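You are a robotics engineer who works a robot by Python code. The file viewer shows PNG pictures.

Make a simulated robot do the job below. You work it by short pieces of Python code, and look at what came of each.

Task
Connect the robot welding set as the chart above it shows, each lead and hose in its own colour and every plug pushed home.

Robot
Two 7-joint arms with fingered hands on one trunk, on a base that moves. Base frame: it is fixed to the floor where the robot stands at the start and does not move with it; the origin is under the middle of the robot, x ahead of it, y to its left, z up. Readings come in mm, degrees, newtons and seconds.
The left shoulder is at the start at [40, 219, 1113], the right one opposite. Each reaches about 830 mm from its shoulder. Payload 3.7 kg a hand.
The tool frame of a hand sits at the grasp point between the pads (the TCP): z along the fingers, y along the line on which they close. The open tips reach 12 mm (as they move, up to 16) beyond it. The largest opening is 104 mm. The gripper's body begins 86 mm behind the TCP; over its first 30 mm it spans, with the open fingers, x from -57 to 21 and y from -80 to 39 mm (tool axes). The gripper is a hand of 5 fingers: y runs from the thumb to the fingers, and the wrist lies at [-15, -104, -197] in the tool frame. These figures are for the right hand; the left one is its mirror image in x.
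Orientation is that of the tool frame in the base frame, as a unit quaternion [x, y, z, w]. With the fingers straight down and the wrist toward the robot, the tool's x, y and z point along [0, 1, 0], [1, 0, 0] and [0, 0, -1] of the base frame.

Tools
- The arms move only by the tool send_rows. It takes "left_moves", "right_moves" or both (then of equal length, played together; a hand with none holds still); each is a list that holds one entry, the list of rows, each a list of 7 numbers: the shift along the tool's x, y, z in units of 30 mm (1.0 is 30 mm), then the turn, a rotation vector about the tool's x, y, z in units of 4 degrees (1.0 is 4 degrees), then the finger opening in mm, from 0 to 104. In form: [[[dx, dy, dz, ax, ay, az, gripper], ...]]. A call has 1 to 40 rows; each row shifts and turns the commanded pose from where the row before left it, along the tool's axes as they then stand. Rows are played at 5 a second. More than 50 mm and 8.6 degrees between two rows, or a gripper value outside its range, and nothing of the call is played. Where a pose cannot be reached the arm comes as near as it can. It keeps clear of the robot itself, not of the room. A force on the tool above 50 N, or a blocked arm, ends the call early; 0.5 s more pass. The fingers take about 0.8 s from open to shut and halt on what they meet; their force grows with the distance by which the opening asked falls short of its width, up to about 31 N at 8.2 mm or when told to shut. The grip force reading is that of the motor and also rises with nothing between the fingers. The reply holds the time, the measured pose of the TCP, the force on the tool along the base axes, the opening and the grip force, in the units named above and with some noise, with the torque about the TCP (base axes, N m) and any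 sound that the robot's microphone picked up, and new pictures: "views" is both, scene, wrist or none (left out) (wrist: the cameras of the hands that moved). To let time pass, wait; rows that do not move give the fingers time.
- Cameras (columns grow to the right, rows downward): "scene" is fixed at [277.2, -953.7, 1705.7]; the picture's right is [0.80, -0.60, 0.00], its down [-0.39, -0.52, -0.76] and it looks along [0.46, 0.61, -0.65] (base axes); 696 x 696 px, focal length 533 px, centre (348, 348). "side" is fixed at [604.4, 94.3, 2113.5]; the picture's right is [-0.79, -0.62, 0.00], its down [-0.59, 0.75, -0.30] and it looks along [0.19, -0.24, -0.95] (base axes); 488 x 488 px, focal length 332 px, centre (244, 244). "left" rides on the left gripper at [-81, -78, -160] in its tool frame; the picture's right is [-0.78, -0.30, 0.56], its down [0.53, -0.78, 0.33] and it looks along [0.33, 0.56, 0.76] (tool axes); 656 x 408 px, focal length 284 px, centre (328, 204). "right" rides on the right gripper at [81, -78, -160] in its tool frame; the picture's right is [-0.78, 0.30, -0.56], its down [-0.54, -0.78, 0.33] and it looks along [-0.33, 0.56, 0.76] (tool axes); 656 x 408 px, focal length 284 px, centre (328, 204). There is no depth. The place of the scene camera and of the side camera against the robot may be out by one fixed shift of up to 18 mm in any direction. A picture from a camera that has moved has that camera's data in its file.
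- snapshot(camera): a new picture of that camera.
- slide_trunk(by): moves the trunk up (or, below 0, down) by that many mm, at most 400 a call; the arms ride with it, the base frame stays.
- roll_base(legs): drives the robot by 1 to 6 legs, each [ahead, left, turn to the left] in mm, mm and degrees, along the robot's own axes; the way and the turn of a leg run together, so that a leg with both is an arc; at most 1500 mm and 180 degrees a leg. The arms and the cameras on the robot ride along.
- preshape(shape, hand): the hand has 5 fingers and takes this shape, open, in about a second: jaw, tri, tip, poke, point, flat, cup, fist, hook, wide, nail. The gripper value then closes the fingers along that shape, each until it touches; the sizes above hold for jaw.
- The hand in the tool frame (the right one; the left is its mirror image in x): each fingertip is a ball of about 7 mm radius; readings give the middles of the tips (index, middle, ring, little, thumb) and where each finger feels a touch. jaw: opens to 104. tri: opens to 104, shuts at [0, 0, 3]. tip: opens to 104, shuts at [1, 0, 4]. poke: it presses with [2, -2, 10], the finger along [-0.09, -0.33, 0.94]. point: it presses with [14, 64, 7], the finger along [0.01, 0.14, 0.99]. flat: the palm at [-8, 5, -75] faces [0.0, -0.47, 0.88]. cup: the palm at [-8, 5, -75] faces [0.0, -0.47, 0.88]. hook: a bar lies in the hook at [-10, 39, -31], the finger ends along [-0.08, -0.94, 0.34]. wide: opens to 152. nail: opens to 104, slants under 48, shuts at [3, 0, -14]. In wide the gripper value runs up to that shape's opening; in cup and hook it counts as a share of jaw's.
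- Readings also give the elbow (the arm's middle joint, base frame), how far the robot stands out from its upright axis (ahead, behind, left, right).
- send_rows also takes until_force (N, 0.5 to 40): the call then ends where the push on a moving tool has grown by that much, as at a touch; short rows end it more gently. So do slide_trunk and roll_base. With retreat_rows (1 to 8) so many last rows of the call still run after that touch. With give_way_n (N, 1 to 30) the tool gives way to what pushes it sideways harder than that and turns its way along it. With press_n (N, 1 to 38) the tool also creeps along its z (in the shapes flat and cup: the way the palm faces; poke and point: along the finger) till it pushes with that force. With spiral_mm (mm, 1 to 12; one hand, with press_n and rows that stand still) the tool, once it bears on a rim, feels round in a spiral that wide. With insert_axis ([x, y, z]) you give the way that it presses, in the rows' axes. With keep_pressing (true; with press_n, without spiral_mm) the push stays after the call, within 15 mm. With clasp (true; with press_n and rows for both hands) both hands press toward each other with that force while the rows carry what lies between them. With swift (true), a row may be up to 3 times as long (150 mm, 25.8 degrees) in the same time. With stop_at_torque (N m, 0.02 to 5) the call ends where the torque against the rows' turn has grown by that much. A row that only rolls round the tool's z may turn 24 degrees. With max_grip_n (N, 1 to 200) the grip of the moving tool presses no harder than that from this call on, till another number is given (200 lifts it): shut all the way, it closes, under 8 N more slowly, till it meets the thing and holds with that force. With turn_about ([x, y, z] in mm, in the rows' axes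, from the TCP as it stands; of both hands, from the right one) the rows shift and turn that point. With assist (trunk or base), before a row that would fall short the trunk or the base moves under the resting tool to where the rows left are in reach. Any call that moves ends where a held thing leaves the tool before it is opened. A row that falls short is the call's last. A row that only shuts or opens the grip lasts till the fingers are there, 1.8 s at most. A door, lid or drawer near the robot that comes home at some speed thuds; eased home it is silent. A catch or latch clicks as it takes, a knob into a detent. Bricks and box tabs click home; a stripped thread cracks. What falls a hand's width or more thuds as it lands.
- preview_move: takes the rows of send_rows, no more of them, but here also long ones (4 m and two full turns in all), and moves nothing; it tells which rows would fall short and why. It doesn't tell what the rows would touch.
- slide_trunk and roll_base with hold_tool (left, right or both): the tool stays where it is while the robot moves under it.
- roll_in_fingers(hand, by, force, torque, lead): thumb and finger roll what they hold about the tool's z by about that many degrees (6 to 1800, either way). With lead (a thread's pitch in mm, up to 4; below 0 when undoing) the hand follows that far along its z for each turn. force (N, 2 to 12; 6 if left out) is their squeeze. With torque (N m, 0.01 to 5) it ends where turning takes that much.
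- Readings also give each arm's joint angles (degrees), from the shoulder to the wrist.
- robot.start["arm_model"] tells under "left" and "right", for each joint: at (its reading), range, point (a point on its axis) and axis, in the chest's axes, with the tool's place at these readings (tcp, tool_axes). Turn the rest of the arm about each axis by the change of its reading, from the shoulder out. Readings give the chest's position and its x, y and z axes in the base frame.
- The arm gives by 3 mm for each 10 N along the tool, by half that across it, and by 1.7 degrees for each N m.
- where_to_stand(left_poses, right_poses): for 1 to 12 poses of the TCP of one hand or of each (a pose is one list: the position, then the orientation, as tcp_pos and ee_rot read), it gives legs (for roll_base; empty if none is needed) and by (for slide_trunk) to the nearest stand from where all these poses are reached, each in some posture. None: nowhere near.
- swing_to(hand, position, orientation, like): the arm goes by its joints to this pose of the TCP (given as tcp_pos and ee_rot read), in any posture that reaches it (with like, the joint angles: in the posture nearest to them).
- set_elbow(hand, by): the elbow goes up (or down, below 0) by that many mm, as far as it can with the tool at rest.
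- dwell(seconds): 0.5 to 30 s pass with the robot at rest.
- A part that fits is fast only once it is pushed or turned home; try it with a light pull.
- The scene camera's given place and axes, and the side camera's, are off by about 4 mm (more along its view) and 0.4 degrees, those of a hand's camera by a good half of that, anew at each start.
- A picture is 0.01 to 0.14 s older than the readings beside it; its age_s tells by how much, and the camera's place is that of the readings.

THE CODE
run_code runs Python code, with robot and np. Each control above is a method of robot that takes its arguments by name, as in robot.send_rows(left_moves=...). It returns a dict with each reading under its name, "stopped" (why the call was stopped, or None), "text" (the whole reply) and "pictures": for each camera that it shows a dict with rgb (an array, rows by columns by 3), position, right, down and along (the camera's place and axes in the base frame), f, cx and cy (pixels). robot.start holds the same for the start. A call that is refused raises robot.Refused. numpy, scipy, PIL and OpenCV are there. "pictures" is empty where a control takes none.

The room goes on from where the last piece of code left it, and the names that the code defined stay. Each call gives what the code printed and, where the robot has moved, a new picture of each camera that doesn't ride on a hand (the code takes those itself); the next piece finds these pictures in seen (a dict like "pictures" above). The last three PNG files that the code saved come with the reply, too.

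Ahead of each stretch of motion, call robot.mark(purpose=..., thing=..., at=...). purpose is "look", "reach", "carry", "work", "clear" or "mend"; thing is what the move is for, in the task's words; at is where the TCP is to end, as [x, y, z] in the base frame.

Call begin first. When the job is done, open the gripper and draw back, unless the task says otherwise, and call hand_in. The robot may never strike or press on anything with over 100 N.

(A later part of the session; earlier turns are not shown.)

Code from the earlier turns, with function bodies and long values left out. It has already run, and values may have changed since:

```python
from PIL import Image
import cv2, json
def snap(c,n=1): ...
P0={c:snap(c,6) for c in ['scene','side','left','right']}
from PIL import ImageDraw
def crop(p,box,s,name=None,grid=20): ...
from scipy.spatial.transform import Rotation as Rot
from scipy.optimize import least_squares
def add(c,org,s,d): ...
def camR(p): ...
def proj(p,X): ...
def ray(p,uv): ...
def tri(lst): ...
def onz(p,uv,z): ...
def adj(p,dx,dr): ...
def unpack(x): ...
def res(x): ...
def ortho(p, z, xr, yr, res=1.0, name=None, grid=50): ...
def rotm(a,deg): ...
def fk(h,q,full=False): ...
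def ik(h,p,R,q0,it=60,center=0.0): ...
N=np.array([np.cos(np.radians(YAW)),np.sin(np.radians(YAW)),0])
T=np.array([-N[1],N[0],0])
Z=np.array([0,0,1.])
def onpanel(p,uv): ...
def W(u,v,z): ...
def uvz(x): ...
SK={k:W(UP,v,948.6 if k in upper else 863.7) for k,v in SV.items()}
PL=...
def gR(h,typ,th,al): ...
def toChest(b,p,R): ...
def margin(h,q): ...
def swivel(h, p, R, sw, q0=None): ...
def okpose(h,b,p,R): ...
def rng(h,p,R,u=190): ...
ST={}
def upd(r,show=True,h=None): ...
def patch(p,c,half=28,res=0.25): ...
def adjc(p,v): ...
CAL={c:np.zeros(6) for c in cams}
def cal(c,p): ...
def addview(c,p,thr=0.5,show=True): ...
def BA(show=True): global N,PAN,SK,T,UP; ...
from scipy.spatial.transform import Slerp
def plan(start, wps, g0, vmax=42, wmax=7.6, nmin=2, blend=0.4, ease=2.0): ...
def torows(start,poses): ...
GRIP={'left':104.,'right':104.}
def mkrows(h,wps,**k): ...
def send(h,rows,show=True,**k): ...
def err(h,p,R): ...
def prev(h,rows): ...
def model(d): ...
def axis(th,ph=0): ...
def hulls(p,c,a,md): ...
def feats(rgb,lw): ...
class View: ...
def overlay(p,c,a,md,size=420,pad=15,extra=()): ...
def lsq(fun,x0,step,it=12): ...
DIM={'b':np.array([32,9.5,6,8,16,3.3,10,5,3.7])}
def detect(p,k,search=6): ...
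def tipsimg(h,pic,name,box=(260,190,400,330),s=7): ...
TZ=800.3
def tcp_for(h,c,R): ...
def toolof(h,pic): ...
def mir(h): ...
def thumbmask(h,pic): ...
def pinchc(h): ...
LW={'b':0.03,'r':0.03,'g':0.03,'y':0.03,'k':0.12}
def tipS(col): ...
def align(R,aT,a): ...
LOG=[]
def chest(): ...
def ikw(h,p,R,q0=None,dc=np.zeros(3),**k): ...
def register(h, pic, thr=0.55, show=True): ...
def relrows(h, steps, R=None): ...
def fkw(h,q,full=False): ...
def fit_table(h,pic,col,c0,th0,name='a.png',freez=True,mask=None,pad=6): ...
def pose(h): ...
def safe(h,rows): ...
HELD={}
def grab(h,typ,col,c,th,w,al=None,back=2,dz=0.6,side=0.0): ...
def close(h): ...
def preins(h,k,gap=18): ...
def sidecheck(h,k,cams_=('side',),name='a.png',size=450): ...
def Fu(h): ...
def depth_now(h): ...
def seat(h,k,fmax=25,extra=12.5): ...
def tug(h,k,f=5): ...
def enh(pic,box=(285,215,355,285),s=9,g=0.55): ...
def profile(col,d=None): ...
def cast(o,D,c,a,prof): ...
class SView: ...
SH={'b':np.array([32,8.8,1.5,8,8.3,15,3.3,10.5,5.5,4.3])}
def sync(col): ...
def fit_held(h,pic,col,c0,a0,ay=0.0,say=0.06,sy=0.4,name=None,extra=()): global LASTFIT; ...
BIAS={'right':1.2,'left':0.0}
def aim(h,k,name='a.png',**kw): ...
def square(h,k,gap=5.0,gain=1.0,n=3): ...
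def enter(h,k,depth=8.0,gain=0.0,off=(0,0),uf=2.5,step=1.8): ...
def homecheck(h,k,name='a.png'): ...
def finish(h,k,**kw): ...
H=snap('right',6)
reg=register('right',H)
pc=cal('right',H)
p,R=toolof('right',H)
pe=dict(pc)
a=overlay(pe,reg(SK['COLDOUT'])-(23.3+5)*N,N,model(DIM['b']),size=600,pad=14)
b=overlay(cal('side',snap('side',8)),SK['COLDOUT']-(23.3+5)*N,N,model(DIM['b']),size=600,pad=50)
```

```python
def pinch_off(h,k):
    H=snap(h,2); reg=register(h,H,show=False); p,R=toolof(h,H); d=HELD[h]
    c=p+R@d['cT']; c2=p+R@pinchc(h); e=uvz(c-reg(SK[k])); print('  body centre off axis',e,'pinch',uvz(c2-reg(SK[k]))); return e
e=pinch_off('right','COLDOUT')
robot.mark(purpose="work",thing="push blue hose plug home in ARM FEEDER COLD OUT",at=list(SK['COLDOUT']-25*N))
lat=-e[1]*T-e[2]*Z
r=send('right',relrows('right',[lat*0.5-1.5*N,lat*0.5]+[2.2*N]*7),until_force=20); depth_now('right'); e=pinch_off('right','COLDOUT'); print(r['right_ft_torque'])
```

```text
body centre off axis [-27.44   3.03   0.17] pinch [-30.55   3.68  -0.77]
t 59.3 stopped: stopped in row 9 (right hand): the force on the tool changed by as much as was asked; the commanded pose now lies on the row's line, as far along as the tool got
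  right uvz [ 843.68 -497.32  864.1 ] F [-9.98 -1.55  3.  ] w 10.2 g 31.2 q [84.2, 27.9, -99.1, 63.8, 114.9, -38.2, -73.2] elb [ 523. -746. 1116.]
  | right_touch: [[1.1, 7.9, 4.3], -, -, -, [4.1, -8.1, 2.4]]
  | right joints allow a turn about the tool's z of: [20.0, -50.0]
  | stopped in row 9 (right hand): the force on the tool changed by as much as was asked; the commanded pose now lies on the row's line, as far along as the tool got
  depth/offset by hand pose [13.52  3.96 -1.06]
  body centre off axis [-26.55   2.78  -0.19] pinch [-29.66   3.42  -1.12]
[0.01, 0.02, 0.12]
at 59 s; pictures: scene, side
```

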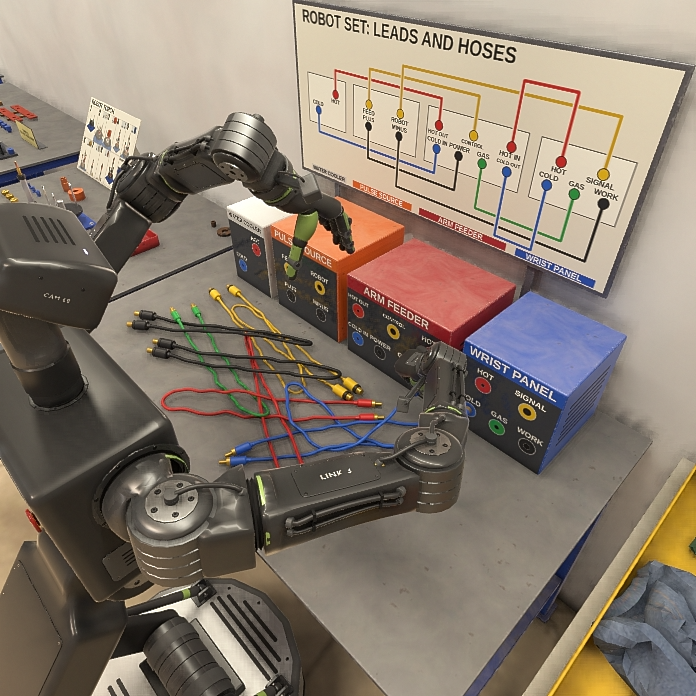

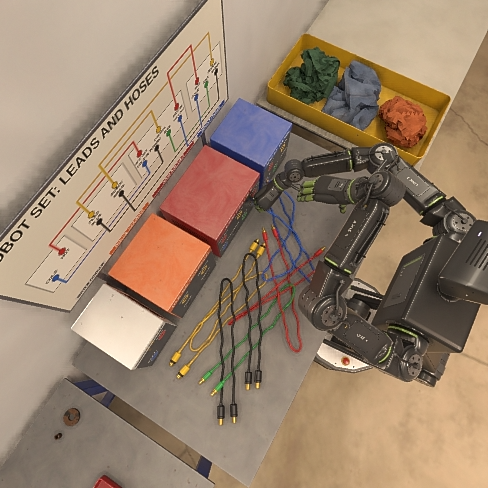

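```python
def mouth(h,k):
    p,R=pose(h); F=np.array(ST.get(h+'_mean force',ST[h+'_contact_force']) if False else ST[h+'_contact_force']); M=np.array(ST[h+'_ft_torque'])+np.cross((p-SK[k])/1000,F)
    print('  F',uvz(F),'moment about mouth',np.round(uvz(M),3).tolist(),'tips',np.array(ST[h+'_fingertips'])[[0,4]].tolist()); return uvz(F),uvz(M)
mouth('right','COLDOUT')
p,R=pose('right'); piv=SK['COLDOUT']; poses=[]
for l in (0.3,0.7,1):
    Rz=rotm(Z,7*l); poses.append((piv+Rz@(p-piv)-4*l*N-0.5*l*T+1.0*l*Z,Rz@R,0))
robot.mark(purpose="mend",thing="square the blue hose plug in COLD OUT",at=list(poses[-1][0]))
r=send('right',torows((p,R),poses)); mouth('right','COLDOUT'); e=pinch_off('right','COLDOUT')
H=snap('right',4); reg=register('right',H); pe=cal('right',H); pe['rgb']=(255*(np.clip(H['rgb']/190.,0,1))**0.55).astype(np.uint8)
Image.fromarray(overlay(pe,reg(SK['COLDOUT'])-(23.3+5)*N,N,model(DIM['b']),size=500,pad=14)).save('a.png')
```

```text
F [-9.98 -1.55  3.  ] moment about mouth [0.028, 0.086, 0.206] tips [[0.9, 12.1, 3.4], [4.1, -12.5, 2.7]]
t 60.3 stopped: None
  right uvz [ 843.25 -500.69  865.2 ] F [-2.34  1.41 -1.  ] w 10.1 g 31.0 q [82.0, 27.6, -94.3, 59.9, 118.7, -45.0, -84.9] elb [ 524. -744. 1105.]
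  | right_touch: [[1.1, 9.1, 3.1], -, -, -, [3.3, -7.9, 2.5]]
  | right joints allow a turn about the tool's z of: [30.0, -50.0]
  F [-2.34  1.41 -1.  ] moment about mouth [0.014, -0.047, -0.019] tips [[1.0, 11.8, 3.7], [4.4, -11.9, 3.0]]
  body centre off axis [-26.96   0.07   0.32] pinch [-30.19   0.48  -0.96]
  reg ['MINUS', 'HOTOUT', 'COLDIN', 'POWER'] [ 0.28  0.24 -0.72] [-0.04  0.03 -0.07] rms 0.05
at 60 s; pictures: scene, side, a.png
```

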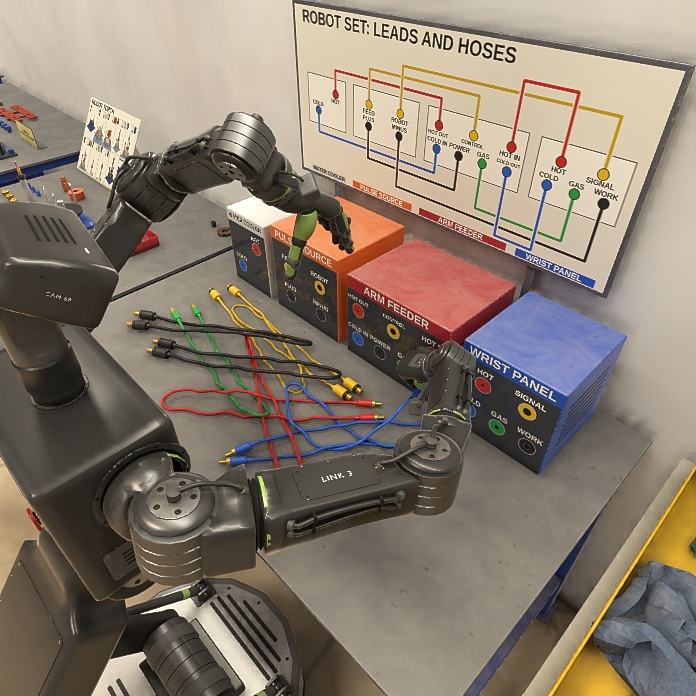

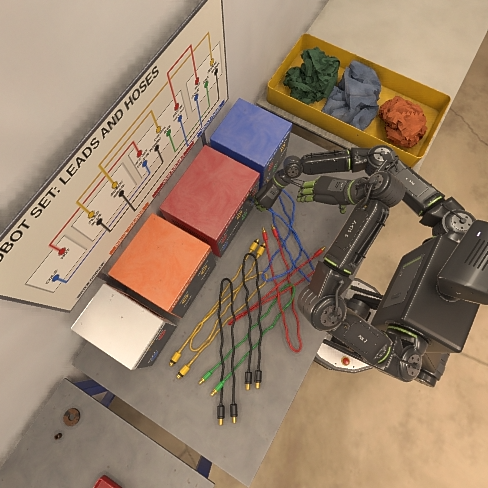

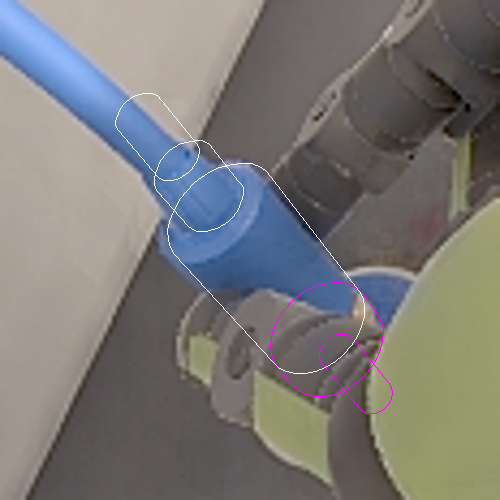

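```python
robot.mark(purpose="work",thing="push blue hose plug home in ARM FEEDER COLD OUT",at=list(SK['COLDOUT']-25*N))
r=send('right',relrows('right',[2.3*N-0.25*T]*7),until_force=28); mouth('right','COLDOUT'); e=pinch_off('right','COLDOUT')
```

```text
t 62.2 stopped: None
  right uvz [ 848.03 -498.78  865.9 ] F [-26.34   1.35   1.7 ] w 10.2 g 31.1 q [80.9, 25.3, -92.3, 54.8, 119.8, -47.2, -88.9] elb [ 526. -733. 1099.]
  | right_touch: [[1.0, 8.7, 4.3], -, -, [-47.0, 9.1, -43.4], [4.7, -7.5, 2.0]]
  | right joints allow a turn about the tool's z of: [30.0, -30.0]
  F [-26.34   1.35   1.7 ] moment about mouth [0.116, -0.869, 0.23] tips [[1.0, 11.8, 3.7], [6.1, -11.9, 2.2]]
  body centre off axis [-21.1    1.05   0.91] pinch [-25.26   1.34  -0.42]
at 62 s; pictures: scene, side
```

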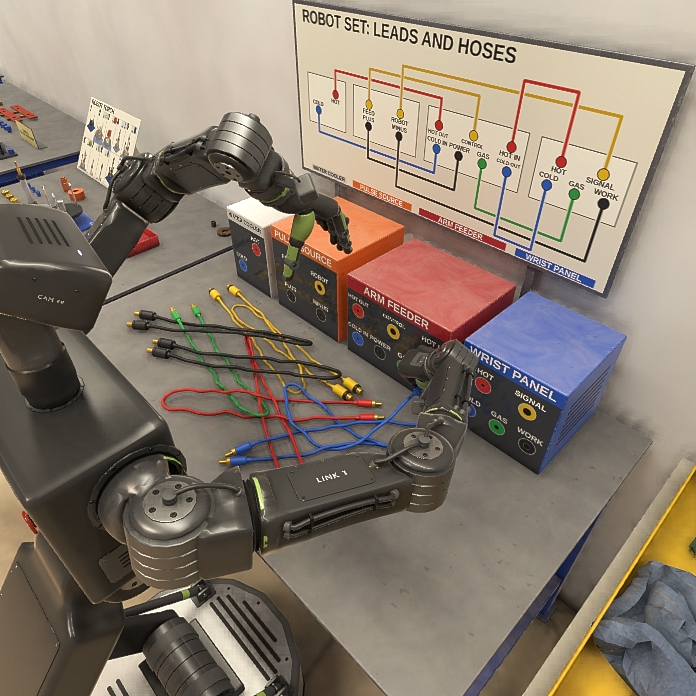

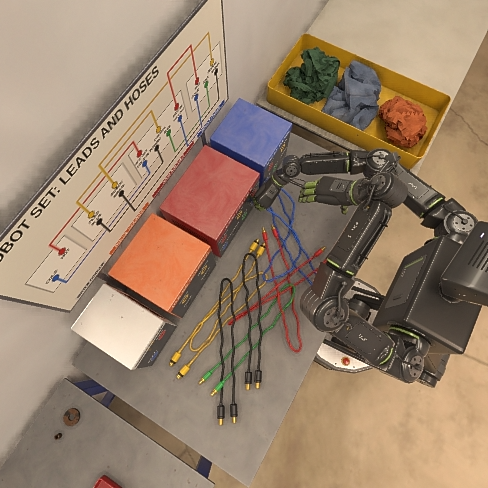

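```python
p,R=pose('right'); piv=p+R@pinchc('right'); poses=[]
for l in (0.15,0.4,0.7,0.9,1):
    Rz=rotm(T,-12*l); poses.append((piv+Rz@(p-piv)-1.0*l*N-0.5*l*T,Rz@R,0))
r=send('right',torows((p,R),poses)); mouth('right','COLDOUT'); e=pinch_off('right','COLDOUT'); print(uvz(pose('right')[1][:,2]))
H=snap('right',4); reg=register('right',H); pe=cal('right',H); pe['rgb']=(255*(np.clip(H['rgb']/190.,0,1))**0.55).astype(np.uint8)
Image.fromarray(overlay(pe,reg(SK['COLDOUT'])-(23.3)*N,N,model(DIM['b']),size=500,pad=14)).save('a.png')
```

```text
t 63.7 stopped: None
  right uvz [ 849.4  -501.48  864.3 ] F [-15.62   2.4    2.8 ] w 10.7 g 31.5 q [81.1, 31.3, -96.3, 68.0, 113.2, -32.1, -86.2] elb [ 515. -763. 1099.]
  | right_touch: [[0.9, 8.8, 4.1], -, -, -, [4.8, -6.6, 1.6]]
  | right joints allow a turn about the tool's z of: [20.0, -120.0]
  | heard: snap
  F [-15.62   2.4    2.8 ] moment about mouth [-0.007, 0.151, 0.142] tips [[1.1, 13.3, 4.4], [5.6, -10.5, 2.5]]
  body centre off axis [-18.88   0.27   0.83] pinch [-22.36   2.05  -1.57]
[ 0.59  0.02 -0.81]
  reg ['MINUS', 'HOTOUT', 'COLDIN', 'POWER'] [ 0.18  0.09 -0.61] [-0.04  0.01 -0.04] rms 0.04
at 64 s; pictures: scene, side, a.png
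```

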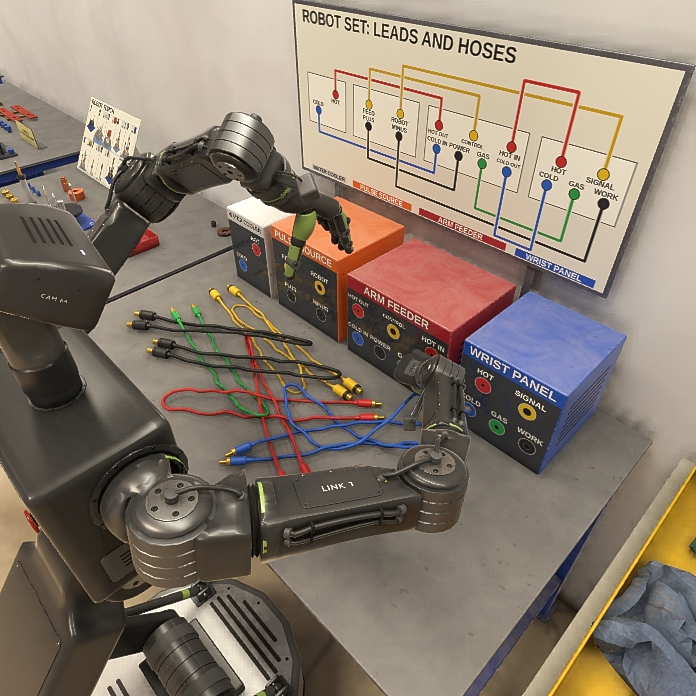

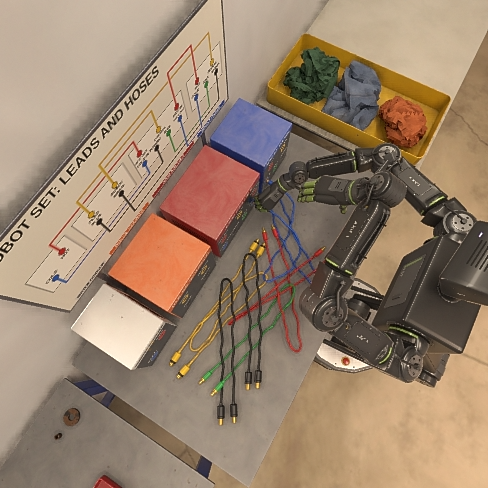

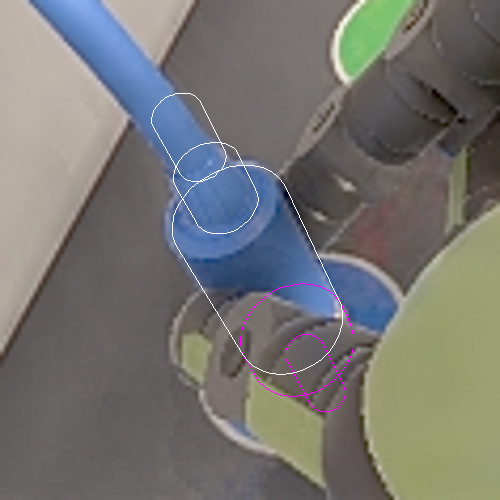

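```python
r,dep=tug('right','COLDOUT')
def release_rows(h,wps,w=None,**k):
    w=w or 2*DIM[HELD[h]['col']][1]+14
    p,R=pose(h); g=GRIP[h]; GRIP[h]=w
    rows=[[0,0,0,0,0,0,float(w)]]+mkrows(h,[(p-28*N+42*Z,R,w)]+wps,**k); GRIP[h]=g; return rows
if Fu('right')>2:
    pk=W(640,-800,1090); Rk=gR('right','L',-45,38)
    robot.mark(purpose="clear",thing="blue hose plug",at=list(pk))
    rows=release_rows('right',[(pk,Rk,32)])
    if safe('right',rows): r=send('right',rows)
Sd=snap('side',4); S1=snap('scene',4)
def top(name='a.png',Sd=None,S1=None,z=810):
    Sd=Sd or snap('side',4); S1=S1 or snap('scene',4); ims=[]
    for cm,pic in (('side',Sd),('scene',S1)):
        p=cal(cm,pic); us=np.arange(900,360,-1.)-.5; vs=np.arange(380,-900,-1.)-.5; U,V=np.meshgrid(us,vs,indexing='ij'); uv=proj(p,U[...,None]*N+V[...,None]*T+z*Z)
        im=Image.fromarray(cv2.remap(p['rgb'],(uv[...,0]-0.5).astype(np.float32),(uv[...,1]-0.5).astype(np.float32),cv2.INTER_CUBIC)); d=ImageDraw.Draw(im)
        for u in range(400,900,100): d.line([0,900-u,8,900-u],fill='white'); d.text((10,895-u),str(u),fill='cyan')
        for v in range(-800,380,100): d.line([380-v,0,380-v,8],fill='white'); d.text((382-v,8),str(v),fill='cyan')
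        ims.append(np.array(im))
    Image.fromarray(np.vstack(ims)).save(name); return Sd,S1
top('a.png',Sd,S1);
```

```text
t 64.7 stopped: None
  right uvz [ 846.74 -502.55  864.9 ] F [ 5.34  3.15 -2.2 ] w 10.5 g 30.6 q [81.8, 33.1, -97.5, 71.7, 110.8, -29.7, -83.2] elb [ 510. -769. 1106.]
  | right_touch: [[0.7, 10.1, 4.3], -, -, -, [3.5, -5.9, 2.5]]
  | right joints allow a turn about the tool's z of: [10.0, -140.0]
  depth/offset by hand pose [18.09  2.84  9.25]
t 69.1 stopped: None
  right uvz [ 635.42 -800.98 1091.8 ] F [-0.99  0.13  0.7 ] w 34.3 g 0.0 q [123.4, 88.7, -99.3, 125.2, 72.6, -69.5, -11.7] elb [ 260. -933. 1158.]
  | right joints allow a turn about the tool's z of: [90.0, -190.0]
at 69 s; pictures: scene, side, a.png
```

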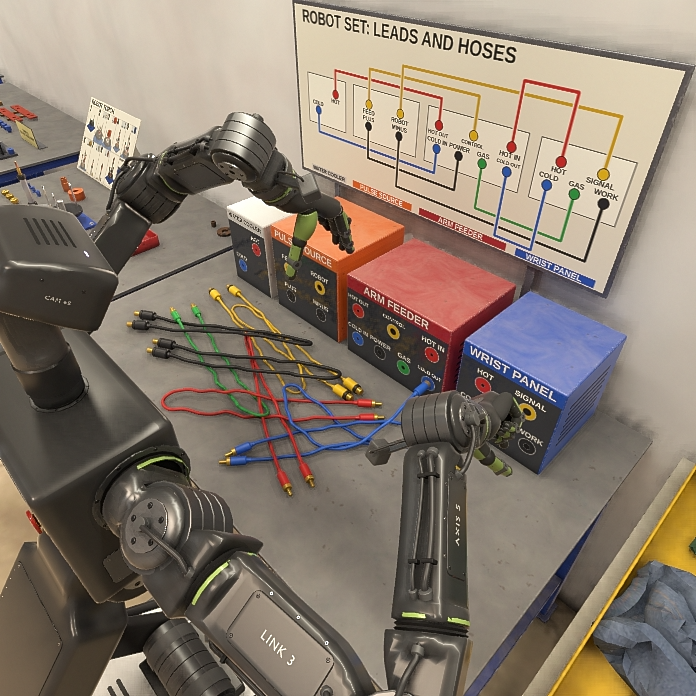

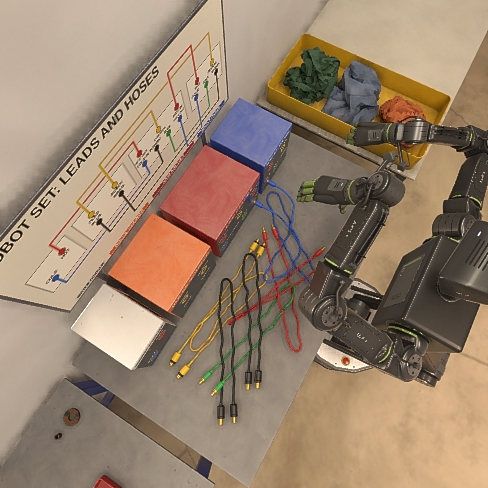

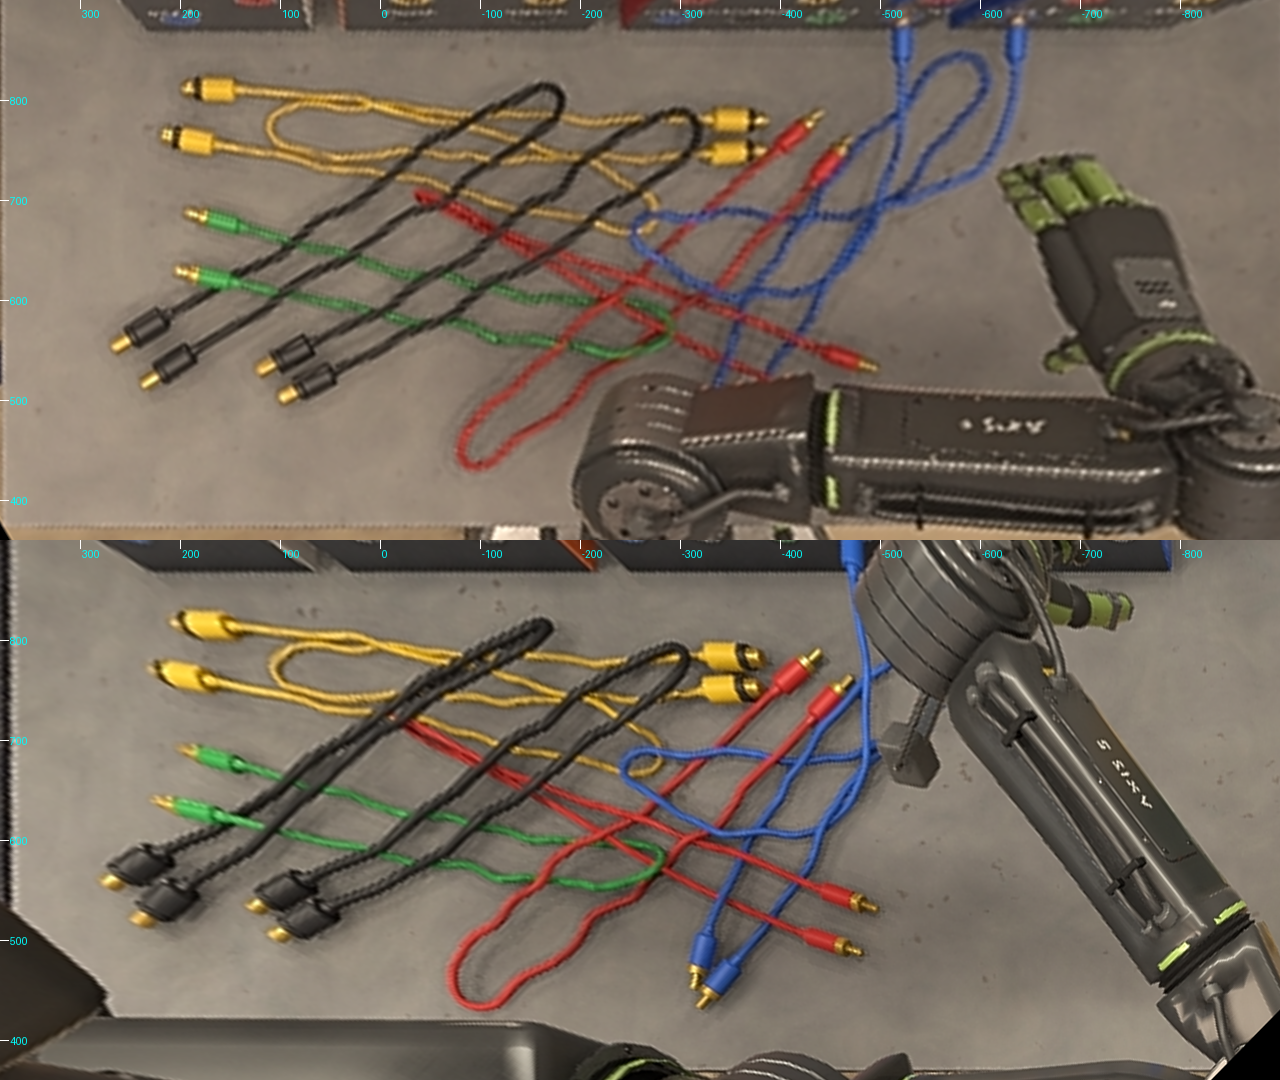

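```python
SH['k']=np.array([38,13,3,0.1,6,20,6.5,12,7.5,5.0]); sync('k')
def fit_far(col,c0,th0,pics,free=False):
    pf=profile(col); z0=TZ+SH[col][1]; x=np.r_[c0[:2],z0,th0]
    for rep in range(3):
        Vs=[SView(p,x[:3],axis(x[3]),pf,pad=1.5) for p in pics]
        x,c=lsq(lambda x:np.concatenate([v.res(x[:3],axis(x[3]),pf) for v in Vs]+[np.repeat((x[2]-z0)/2,25)]),x,[.8,.8,.8,1.5],8)
    print('  far: c',x[:3],'uv',uvz(x[:3]),'th %.1f cost %.2f'%(x[3],c)); return x[:3],x[3]
pics=[cal('side',Sd),cal('scene',S1)]; EST={}; ims=[]
for k in ['kB1','kB2','kA1','kA2']:
    EST[k]=fit_far('k',np.array(PL[k][:2]),PL[k][2],pics); ims.append(np.vstack([overlay(p,EST[k][0],axis(EST[k][1]),model(DIM['k']),size=300) for p in pics]))
Image.fromarray(np.hstack(ims)).save('a.png')
AL=38
def predict(h,rows,show=True):
    p,R=pose(h); q=np.array(ST[h+'_joint angles']); lo=1e9
    for r_ in rows:
        p=p+R@np.array(r_[:3])*30; R=R@Rot.from_rotvec(np.radians(np.array(r_[3:6])*4)).as_matrix(); q,e=ikw(h,p,R,q0=q,it=20); el=fkw(h,q)[2][3]; lo=min(lo,el[2])
    if show: print('  predicted q',q.round(),'e %.1f'%e,'elbow',uvz(el).round(),'lowest %.0f'%lo)
c,th=EST['kB1']; Rg=gR('left','L',th,AL); pt=tcp_for('left',c,Rg)+50*Z
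rows=mkrows('left',[(pt+60*Z-40*T,gR('left','L',th-10,AL),50),(pt,Rg,42)]); print(len(rows),safe('left',rows)); predict('left',rows)
```

```text
far: c [532.32 156.84 812.45] uv [547.9   88.12 812.45] th 126.5 cost 1.55
  far: c [507.73 131.4  813.24] uv [520.29  66.   813.24] th 126.0 cost 1.50
  far: c [539.2  302.88 813.24] uv [573.24 232.11 813.24] th 130.2 cost 1.53
  far: c [508.35 270.66 815.15] uv [538.55 204.06 815.15] th 134.5 cost 1.51
18 True
  predicted q [  92.   80. -117.  125.   31.  -96.   71.] e 0.0 elbow [ 318.  133. 1138.] lowest 1138
at 69 s; pictures: scene, side, a.png
```

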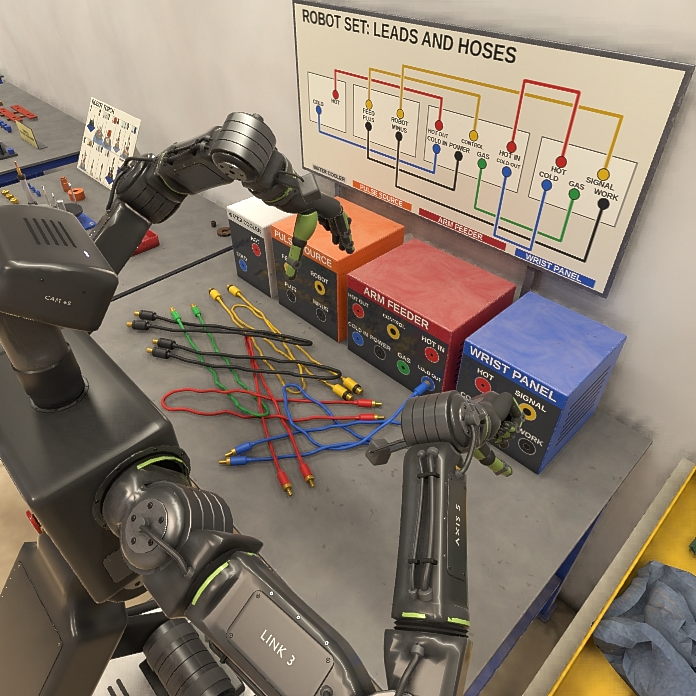

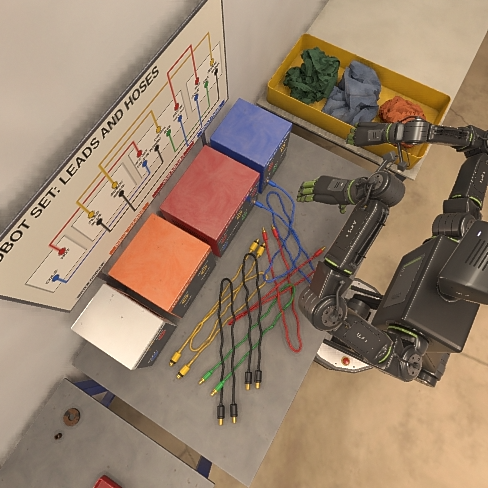

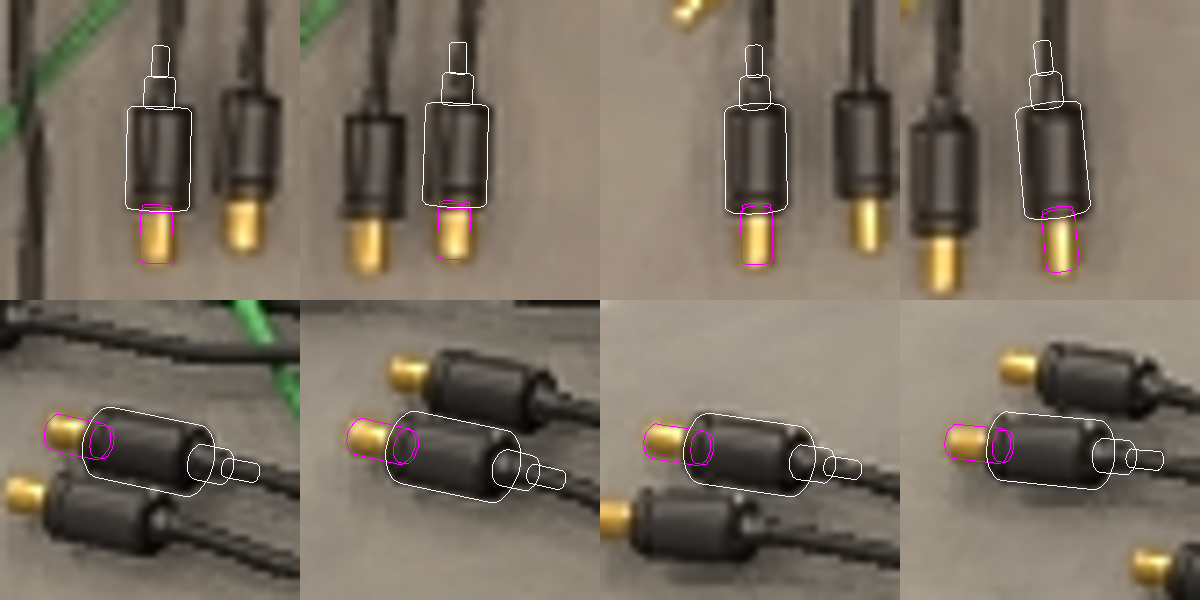

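```python
SH['k']=np.array([33,12,2.5,7,12,20,6.3,12,7.5,5.0]); sync('k')
c=c-3.5*axis(129); th=129.; Rg=gR('left','L',th,AL); pt=tcp_for('left',c,Rg)+50*Z
robot.mark(purpose="reach",thing="black lead plug",at=list(pt-50*Z))
upd(robot.preshape(shape='tip',hand='left'),show=False)
rows=mkrows('left',[(pt+70*Z-40*T,gR('left','L',th-10,AL),50),(pt,Rg,40)])
if safe('left',rows): r=send('left',rows); err('left',pt,Rg); print(r['left_fingertips'])
H=snap('left',6); LOG.append(('above kB1',H,dict(ST)))
def bright(pic,g=0.55): q=dict(pic); q['rgb']=(255*(np.clip(pic['rgb']/200.,0,1))**g).astype(np.uint8); return q
tipsimg('left',bright(H),'a.png',(290,190,490,340),5.5); Image.fromarray(H['rgb']).save('b.png')
```

```text
t 74.2 stopped: None
  left uvz [548.43  85.29 865.4 ] F [ 0.09 -0.11 -0.6 ] w 40.2 g 0.1 q [99.4, 77.2, -125.4, 124.0, 34.1, -96.8, 74.5] elb [ 324.  130. 1148.]
  | left joints allow a turn about the tool's z of: [240.0, -90.0]
  err uvz [-2.1   2.11  0.56] rot [-0.14  0.2   0.28]
[[-1.3, 27.1, 4.2], [8.6, -4.6, -47.6], [24.3, -7.7, -55.5], [36.0, -8.2, -61.9], [0.3, -28.2, 3.3]]
at 74 s; pictures: scene, side, a.png, b.png
```

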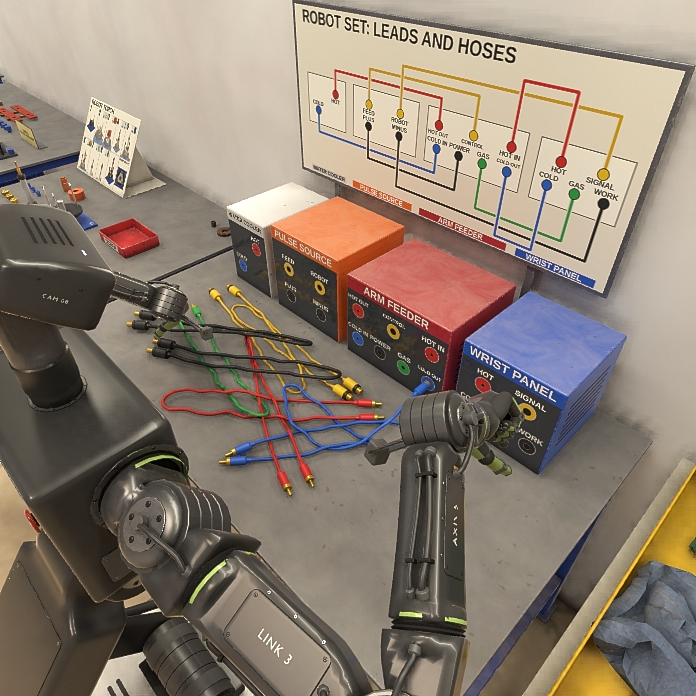

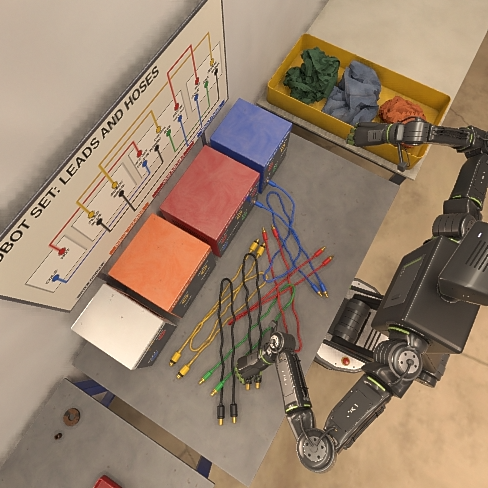

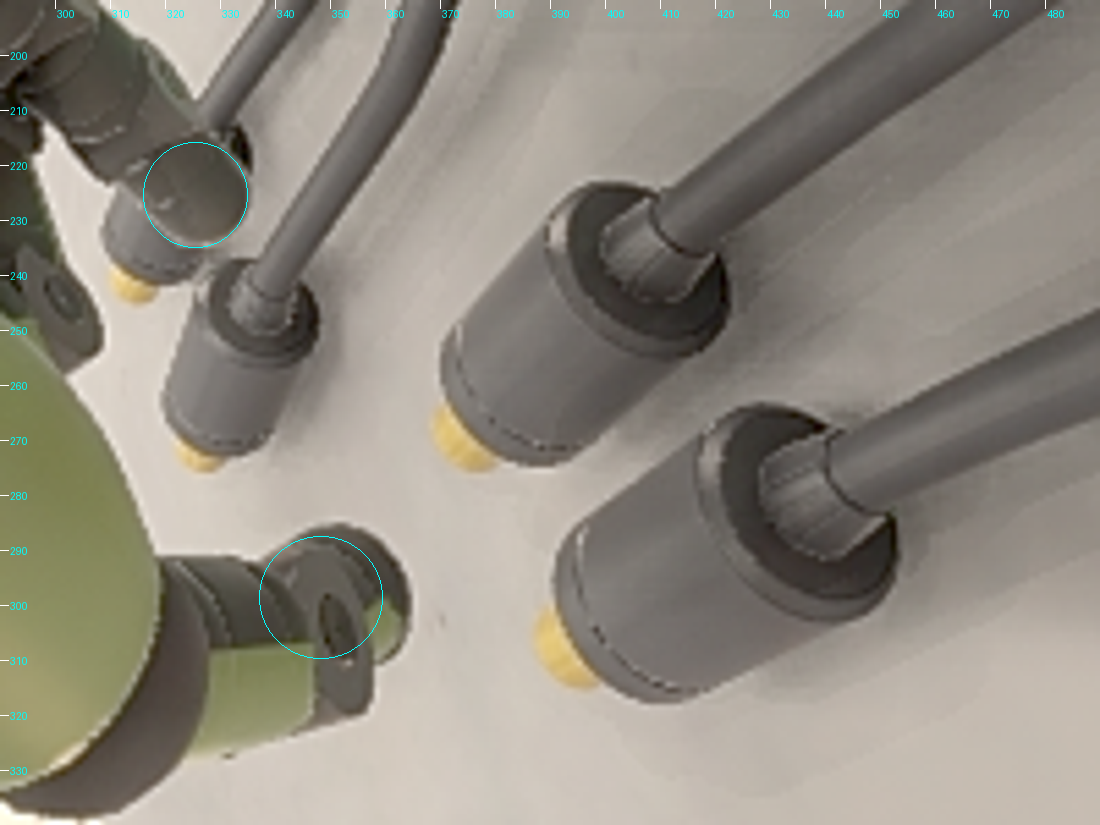

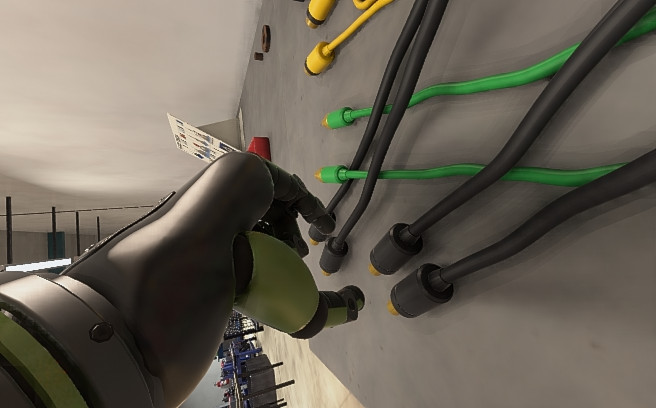

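```python
A=bright(P0['right'])['rgb']; B=bright(P0['left'])['rgb'][:,::-1].copy()
boxes=[(265,315,345,385),(320,155,400,225),(385,215,455,285),(520,300,600,370)]
Image.fromarray(np.vstack([np.hstack([np.array(crop(X,b,4.2,None,10))[:294] for b in boxes]) for X in (A,B)])).save('a.png')
def grad(X):
    g=cv2.GaussianBlur(cv2.cvtColor(X,cv2.COLOR_RGB2GRAY).astype(np.float32),(0,0),0.7); m=np.hypot(cv2.Sobel(g,-1,1,0),cv2.Sobel(g,-1,0,1)); return m/(cv2.GaussianBlur(m,(0,0),5)+15)
pairs=[(P0['right'],P0['left'])]
for nm,(u,v),hw in [('thumbtip',(292,358),16),('thumbjoint',(305,340),16),('thumbband',(335,322),20),('thumbbase',(422,255),24),('knuckle',(400,170),20),('indextip',(342,187),14),('screw',(556,332),14)]:
    gA,gB=grad(A),grad(B); t=gA[v-hw:v+hw,u-hw:u+hw]; sr=22 if nm=='screw' else 10
    m=cv2.matchTemplate(gB[v-hw-sr:v+hw+sr,u-hw-sr:u+hw+sr],t,cv2.TM_CCOEFF_NORMED); m2=cv2.resize(m,None,fx=8,fy=8,interpolation=cv2.INTER_CUBIC); j,i=np.unravel_index(m2.argmax(),m2.shape)
    print(nm,(i+.5)/8-.5-sr,(j+.5)/8-.5-sr,round(float(m2.max()),2))
print(CAL)
```

```text
thumbtip -2.1875 -3.8125 0.74
thumbjoint -2.8125 -3.5625 0.82
thumbband -5.1875 -2.3125 0.79
thumbbase -10.3125 1.4375 0.49
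knuckle -6.8125 3.6875 0.74
indextip -3.1875 1.9375 0.67
screw -3.3125 16.3125 0.39
{'scene': array([-0.41, 13.81,  1.  , -0.2 ,  0.2 ,  0.28]), 'side': array([ 5.37,  1.78, 15.34, -0.04, -0.07,  0.  ]), 'left': array([ 0.46, -0.55,  0.2 , -0.03, -0.09,  0.01]), 'right': array([-0.1 ,  1.56,  4.59,  0.08,  0.06, -0.03])}
at 74 s; pictures: a.png
```

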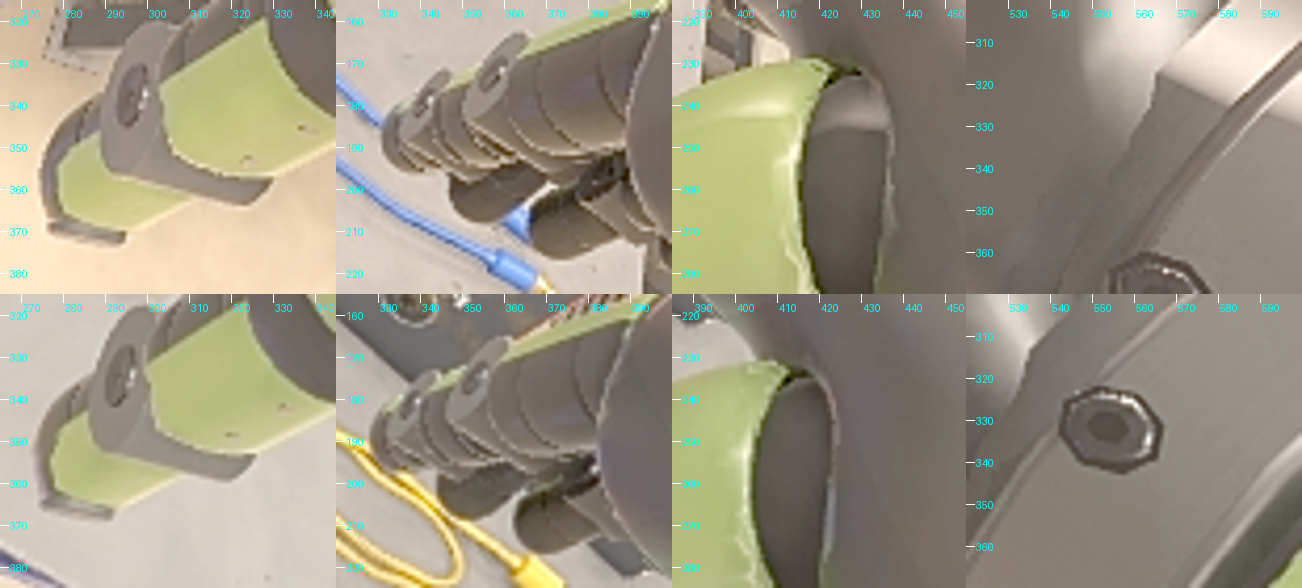

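```python
M_=np.array([(292,358,163,-2.2,-3.8),(305,340,150,-2.8,-3.6),(335,322,125,-5.2,-2.3),(422,255,92,-10.3,1.4),(400,170,140,-6.8,3.7),(342,187,215,-3.2,1.9)])
Xc=np.c_[(M_[:,0]-328)/284.2,(M_[:,1]-204)/284.2,np.ones(6)]*M_[:,2:3]
r0=CAL['left'][3:]*[1,-1,-1]-CAL['right'][3:]
def f(x):
    Y=(Xc-x[:3])@Rot.from_rotvec(np.radians(x[3:])).as_matrix(); return np.r_[((Y[:,:2]/Y[:,2:]-Xc[:,:2]/Xc[:,2:])*284.2-M_[:,3:]).ravel()/0.35,(x[3:]-r0)/0.1]
s=least_squares(f,np.zeros(6)); print(s.x,s.fun)
CAL['left']=np.r_[(CAL['right'][:3]+s.x[:3])*[-1,1,1],(CAL['right'][3:]+s.x[3:])*[1,-1,-1]]; print(CAL['left']); BIAS['left']=1.2
pc=cal('left',H); c2=EST['kB2'][0]-3.5*axis(128)
x=np.r_[c,th,c2,128,SH['k'],np.zeros(3)]; sc=cal('scene',S1)
def parts(x): return [(pc,x[:3],x[3]),(pc,x[4:7],x[7]),(sc,x[:3]+x[18:21],x[3])]
for rep in range(3):
    Vs=[SView(p,cc,axis(t),profile('k',x[8:18]),pad=2) for p,cc,t in parts(x)]
    x,cst=lsq(lambda x:np.concatenate([v.res(cc,axis(t),profile('k',x[8:18])) for v,(p,cc,t) in zip(Vs,parts(x))]+[np.repeat(x[18:21]/1.5,20),np.repeat((x[[2,6]]-TZ-x[9])/0.8,20),np.repeat((x[12]-x[9])/0.1,20)]),x,[.4,.4,.4,1]*2+[.3,.2,.3,.3,.2,.4,.2,.4,.2,.2]+[.4]*3,6); print(x,cst)
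Image.fromarray(np.hstack([v.show(cc,axis(t),profile('k',x[8:18]),280) for v,(p,cc,t) in zip(Vs,parts(x))])).save('a.png')
```

```text
[ 1.67 -1.76 -5.62 -0.22  0.11 -0.06] [-0.11  0.71 -0.14  1.66  1.74 -0.59 -1.88 -0.76  0.76  0.13  0.52 -0.76 -1.03  0.83 -0.85]
[-1.56 -0.2  -1.03 -0.13 -0.17  0.1 ]
[533.22 154.87 813.69 126.04 509.46 127.3  815.28 125.44  32.53  12.2    1.87   7.56  12.45  19.69   5.68  15.58   6.39   3.71   1.51  -0.92  -0.69] 0.8206795481480166
[533.04 154.59 814.8  125.84 509.02 127.58 815.82 124.95  30.95  12.74   1.49   6.85  12.61  19.88   5.88  21.37   6.32   3.35   1.02  -0.49  -1.61] 0.6772110691340986
[533.07 155.16 814.05 125.7  508.83 128.17 814.94 124.95  30.14  12.8    1.51   7.79  12.72  20.04   5.97  21.91   6.36   3.32   1.23  -1.52  -0.97] 0.6751378039421444
at 74 s; pictures: a.png
```

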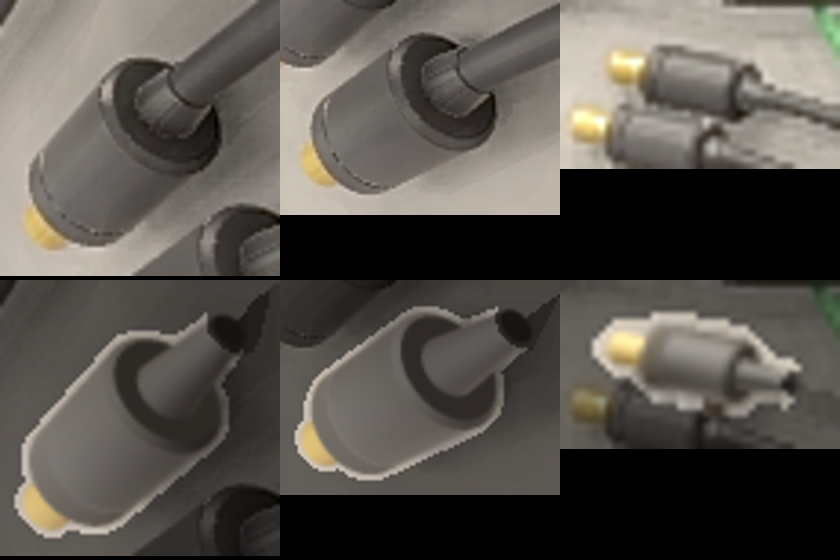

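```python
x0=np.r_[x[:3],x[3],0,x[4:7],x[7],0,32.7,13,2.2,7,12.9,20,6,10.6,6.6,4.7,x[18:21]]
sd=np.array([1.0,1,.3,.3,1,1,1,.2,1,1])
def parts(x): return [(pc,x[:3],axis(x[3],x[4])),(pc,x[5:8],axis(x[8],x[9])),(sc,x[:3]+x[20:23],axis(x[3],x[4])),(cal('scene',Q0s),x[5:8]+x[20:23],axis(x[8],x[9]))]
Q0s=snap('scene',6); x=x0.copy()
for rep in range(3):
    Vs=[SView(p,cc,a,profile('k',x[10:20]),pad=2) for p,cc,a in parts(x)]
    x,cst=lsq(lambda x:np.concatenate([v.res(cc,a,profile('k',x[10:20])) for v,(p,cc,a) in zip(Vs,parts(x))]+[np.repeat(x[20:23]/1.5,20),np.repeat((x[[2,7]]-TZ-x[11])/1.0,20),np.repeat((x[14]-x[11])/0.1,20),np.repeat((x[10:20]-x0[10:20])/sd,25),np.repeat(x[[4,9]]/3,20)]),x,[.4,.4,.4,1,1]*2+[.3,.2,.3,.3,.2,.4,.2,.4,.2,.2]+[.4]*3,6); print(x,cst)
Image.fromarray(np.hstack([v.show(cc,a,profile('k',x[10:20]),280) for v,(p,cc,a) in zip(Vs,parts(x))])).save('a.png')
```

```text
[533.01 154.86 814.67 125.32  -1.46 508.71 128.2  815.33 124.77  -0.93  31.58  12.73   1.75   7.02  12.66  20.47   6.04  10.73   6.28   5.04   1.05  -1.12
  -1.29] 0.6822081289290699
[532.98 154.95 814.63 125.28  -1.66 508.78 128.04 815.5  124.72  -1.26  31.66  12.72   1.82   7.02  12.66  20.55   6.07  10.64   6.19   5.25   1.02  -1.17
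  -1.09] 0.6419203646807936
[532.98 154.95 814.63 125.28  -1.66 508.78 128.04 815.5  124.72  -1.26  31.66  12.72   1.82   7.02  12.66  20.55   6.07  10.64   6.19   5.26   1.03  -1.17
  -1.09] 0.636442967855736
at 74 s; pictures: a.png
```

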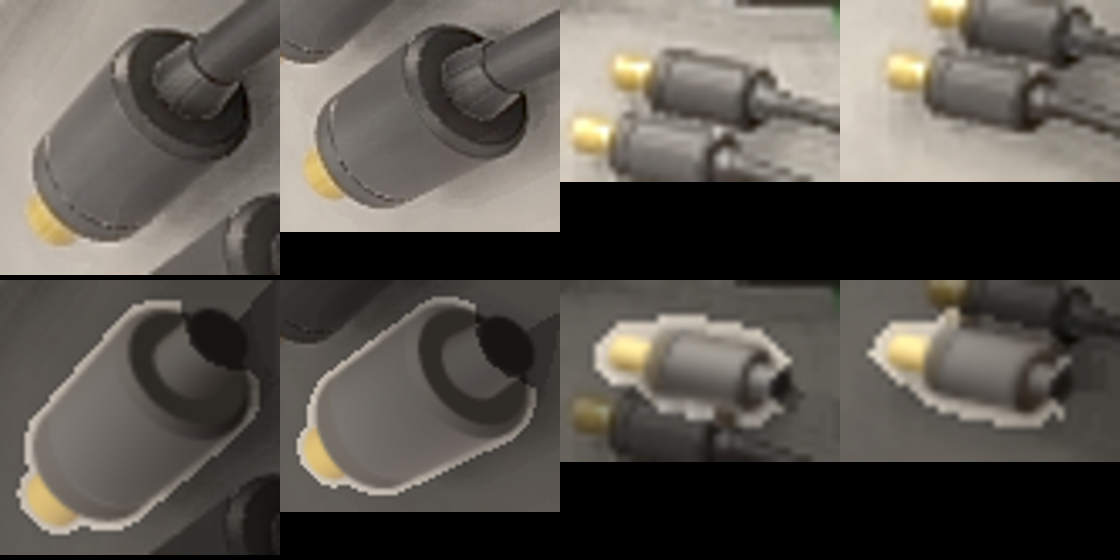

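```python
SH['k']=np.array([32.5,13,1.9,7.2,12.95,20.3,6.2,10.8,6.3,5.3]); sync('k')
def fit_table(h,pic,col,c0,th0,mask=None,sz=1.0,name=None,ph0=0,sph=2.0):
    pc=cal(h,pic); pf=profile(col); z0=TZ+SH[col][1]; x=np.r_[c0[:2],c0[2] if len(c0)>2 else z0,th0,ph0]
    V=View(pc,x[:3],axis(x[3]),model(DIM[col]),LW[col],mask,pad=6)
    y,_=lsq(lambda y:V.res(np.r_[y[:2],x[2]],axis(y[2],ph0),model(DIM[col])),x[[0,1,3]],[.5,.5,1.2],12); x[[0,1,3]]=y
    for rep in range(3):
        V=SView(pc,x[:3],axis(x[3],x[4]),pf,mask,pad=2.5); x0=x.copy()
        x,c=lsq(lambda x:np.r_[V.res(x[:3],axis(x[3],x[4]),pf),np.repeat([(x[2]-z0)/sz,(x[4]-ph0)/sph],25)],x,[.3,.3,.3,.8,.8],8)
        if np.abs(x-x0).max()<0.3: break
    print('  table: c',x[:3],'uv',uvz(x[:3]),'th %.1f pitch %.1f cost %.2f'%(x[3],x[4],c))
    global LASTFIT; LASTFIT=V.show(x[:3],axis(x[3],x[4]),pf,204)
    if name: Image.fromarray(np.hstack([LASTFIT,pic['rgb']])).save(name)
    return x[:3],x[3]
def grab(h,typ,col,c,th,w,al=None,back=2,dz=0.3,nudge=0.0,hn=13.5,uf=5):
    Rg=gR(h,typ,th,al or AL); pt=tcp_for(h,c-back*axis(th)+dz*Z,Rg); y=Rg[:,1]
    p,R=pose(h); hgt=p[2]-pt[2]
    if hgt>62: send(h,mkrows(h,[(pt+35*Z+nudge*y,Rg,w)],vmax=30,ease=1),show=False); hgt=35
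    wps=[(pt+max(hn+6,0.5*hgt)*Z+nudge*y,Rg,w)]
    if nudge: wps+=[(pt+hn*Z+nudge*y,Rg,w),(pt+0.65*hn*Z+0.2*nudge*y,Rg,w),(pt+0.3*hn*Z,Rg,w)]
    r=send(h,mkrows(h,wps+[(pt,Rg,w)],vmax=5,ease=1,blend=0.25),until_force=uf); err(h,pt,Rg)
    H=snap(h,3); LOG.append(('open '+col,H,dict(ST))); p,R=toolof(h,H)
    cT=R.T@(c-p); cT[1]=0
    HELD[h]=dict(col=col,typ=typ,cT=cT,aT=R.T@axis(th),al=al or AL)
    return r,H,pt,Rg
def close(h,name='a.png'):
    Ho=LOG[-1][1]; r=send(h,[[0,0,0,0,0,0,0.]],show=False); print('  closed w',r[h+'_gripper_width'],'g',r[h+'_grasp_force'],'F',r[h+'_contact_force'],'touch',r.get(h+'_touch'),'tips',np.array(r[h+'_fingertips'])[[0,4]].tolist())
    H=snap(h,4); LOG.append(('closed',H,dict(ST))); p,R=toolof(h,H); d=HELD[h]
    cW,aW,cT,aT=fit_held(h,H,d['col'],p+R@d['cT'],R@d['aT']); d.update(cT=cT,aT=aT,cT0=cT)
    b=(250,180,400,330) if h=='right' else (256,180,406,330)
    if name: Image.fromarray(np.hstack([np.array(crop(bright(Ho),b,2.72,None,0)),np.array(crop(bright(H),b,2.72,None,0)),LASTFIT])).save(name)
    return r
c,th=fit_table('left',H,'k',x[:3],x[3])
r,H,pt,Rg=grab('left','L','k',c,th,34,nudge=6.5)
if not r['stopped']: close('left')
else: crop(bright(H),(256,180,456,330),4,'a.png',0)
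```

```text
table: c [532.41 157.25 812.91] uv [548.05  88.51 812.91] th 124.9 pitch -2.2 cost 0.66
t 77.7 stopped: None
  left uvz [552.48  83.87 816.  ] F [-0.03 -0.2   0.  ] w 32.0 g 0.0 q [87.2, 75.0, -122.9, 120.9, 26.2, -90.7, 78.2] elb [ 339.  122. 1132.]
  | left joints allow a turn about the tool's z of: [240.0, -90.0]
  err uvz [ 2.25 -2.04 -0.27] rot [-0.1  -0.12 -0.03]
  closed w 19.6 g 30.9 F [0.0, -0.1, -0.1] touch [[-0.1, 11.2, 4.5], None, None, None, [-1.0, -13.9, 3.0]] tips [[0.1, 14.3, 3.8], [-0.2, -18.2, 2.8]]
  held: yaw 117.3 pitch -3.2 cost 0.44 | tool c [ 1.05 -1.79  2.31] a [0.754, 0.005, 0.657] pinch s=-0.2 off [-0.97 -0.15  1.11]
at 79 s; pictures: scene, side, a.png
```

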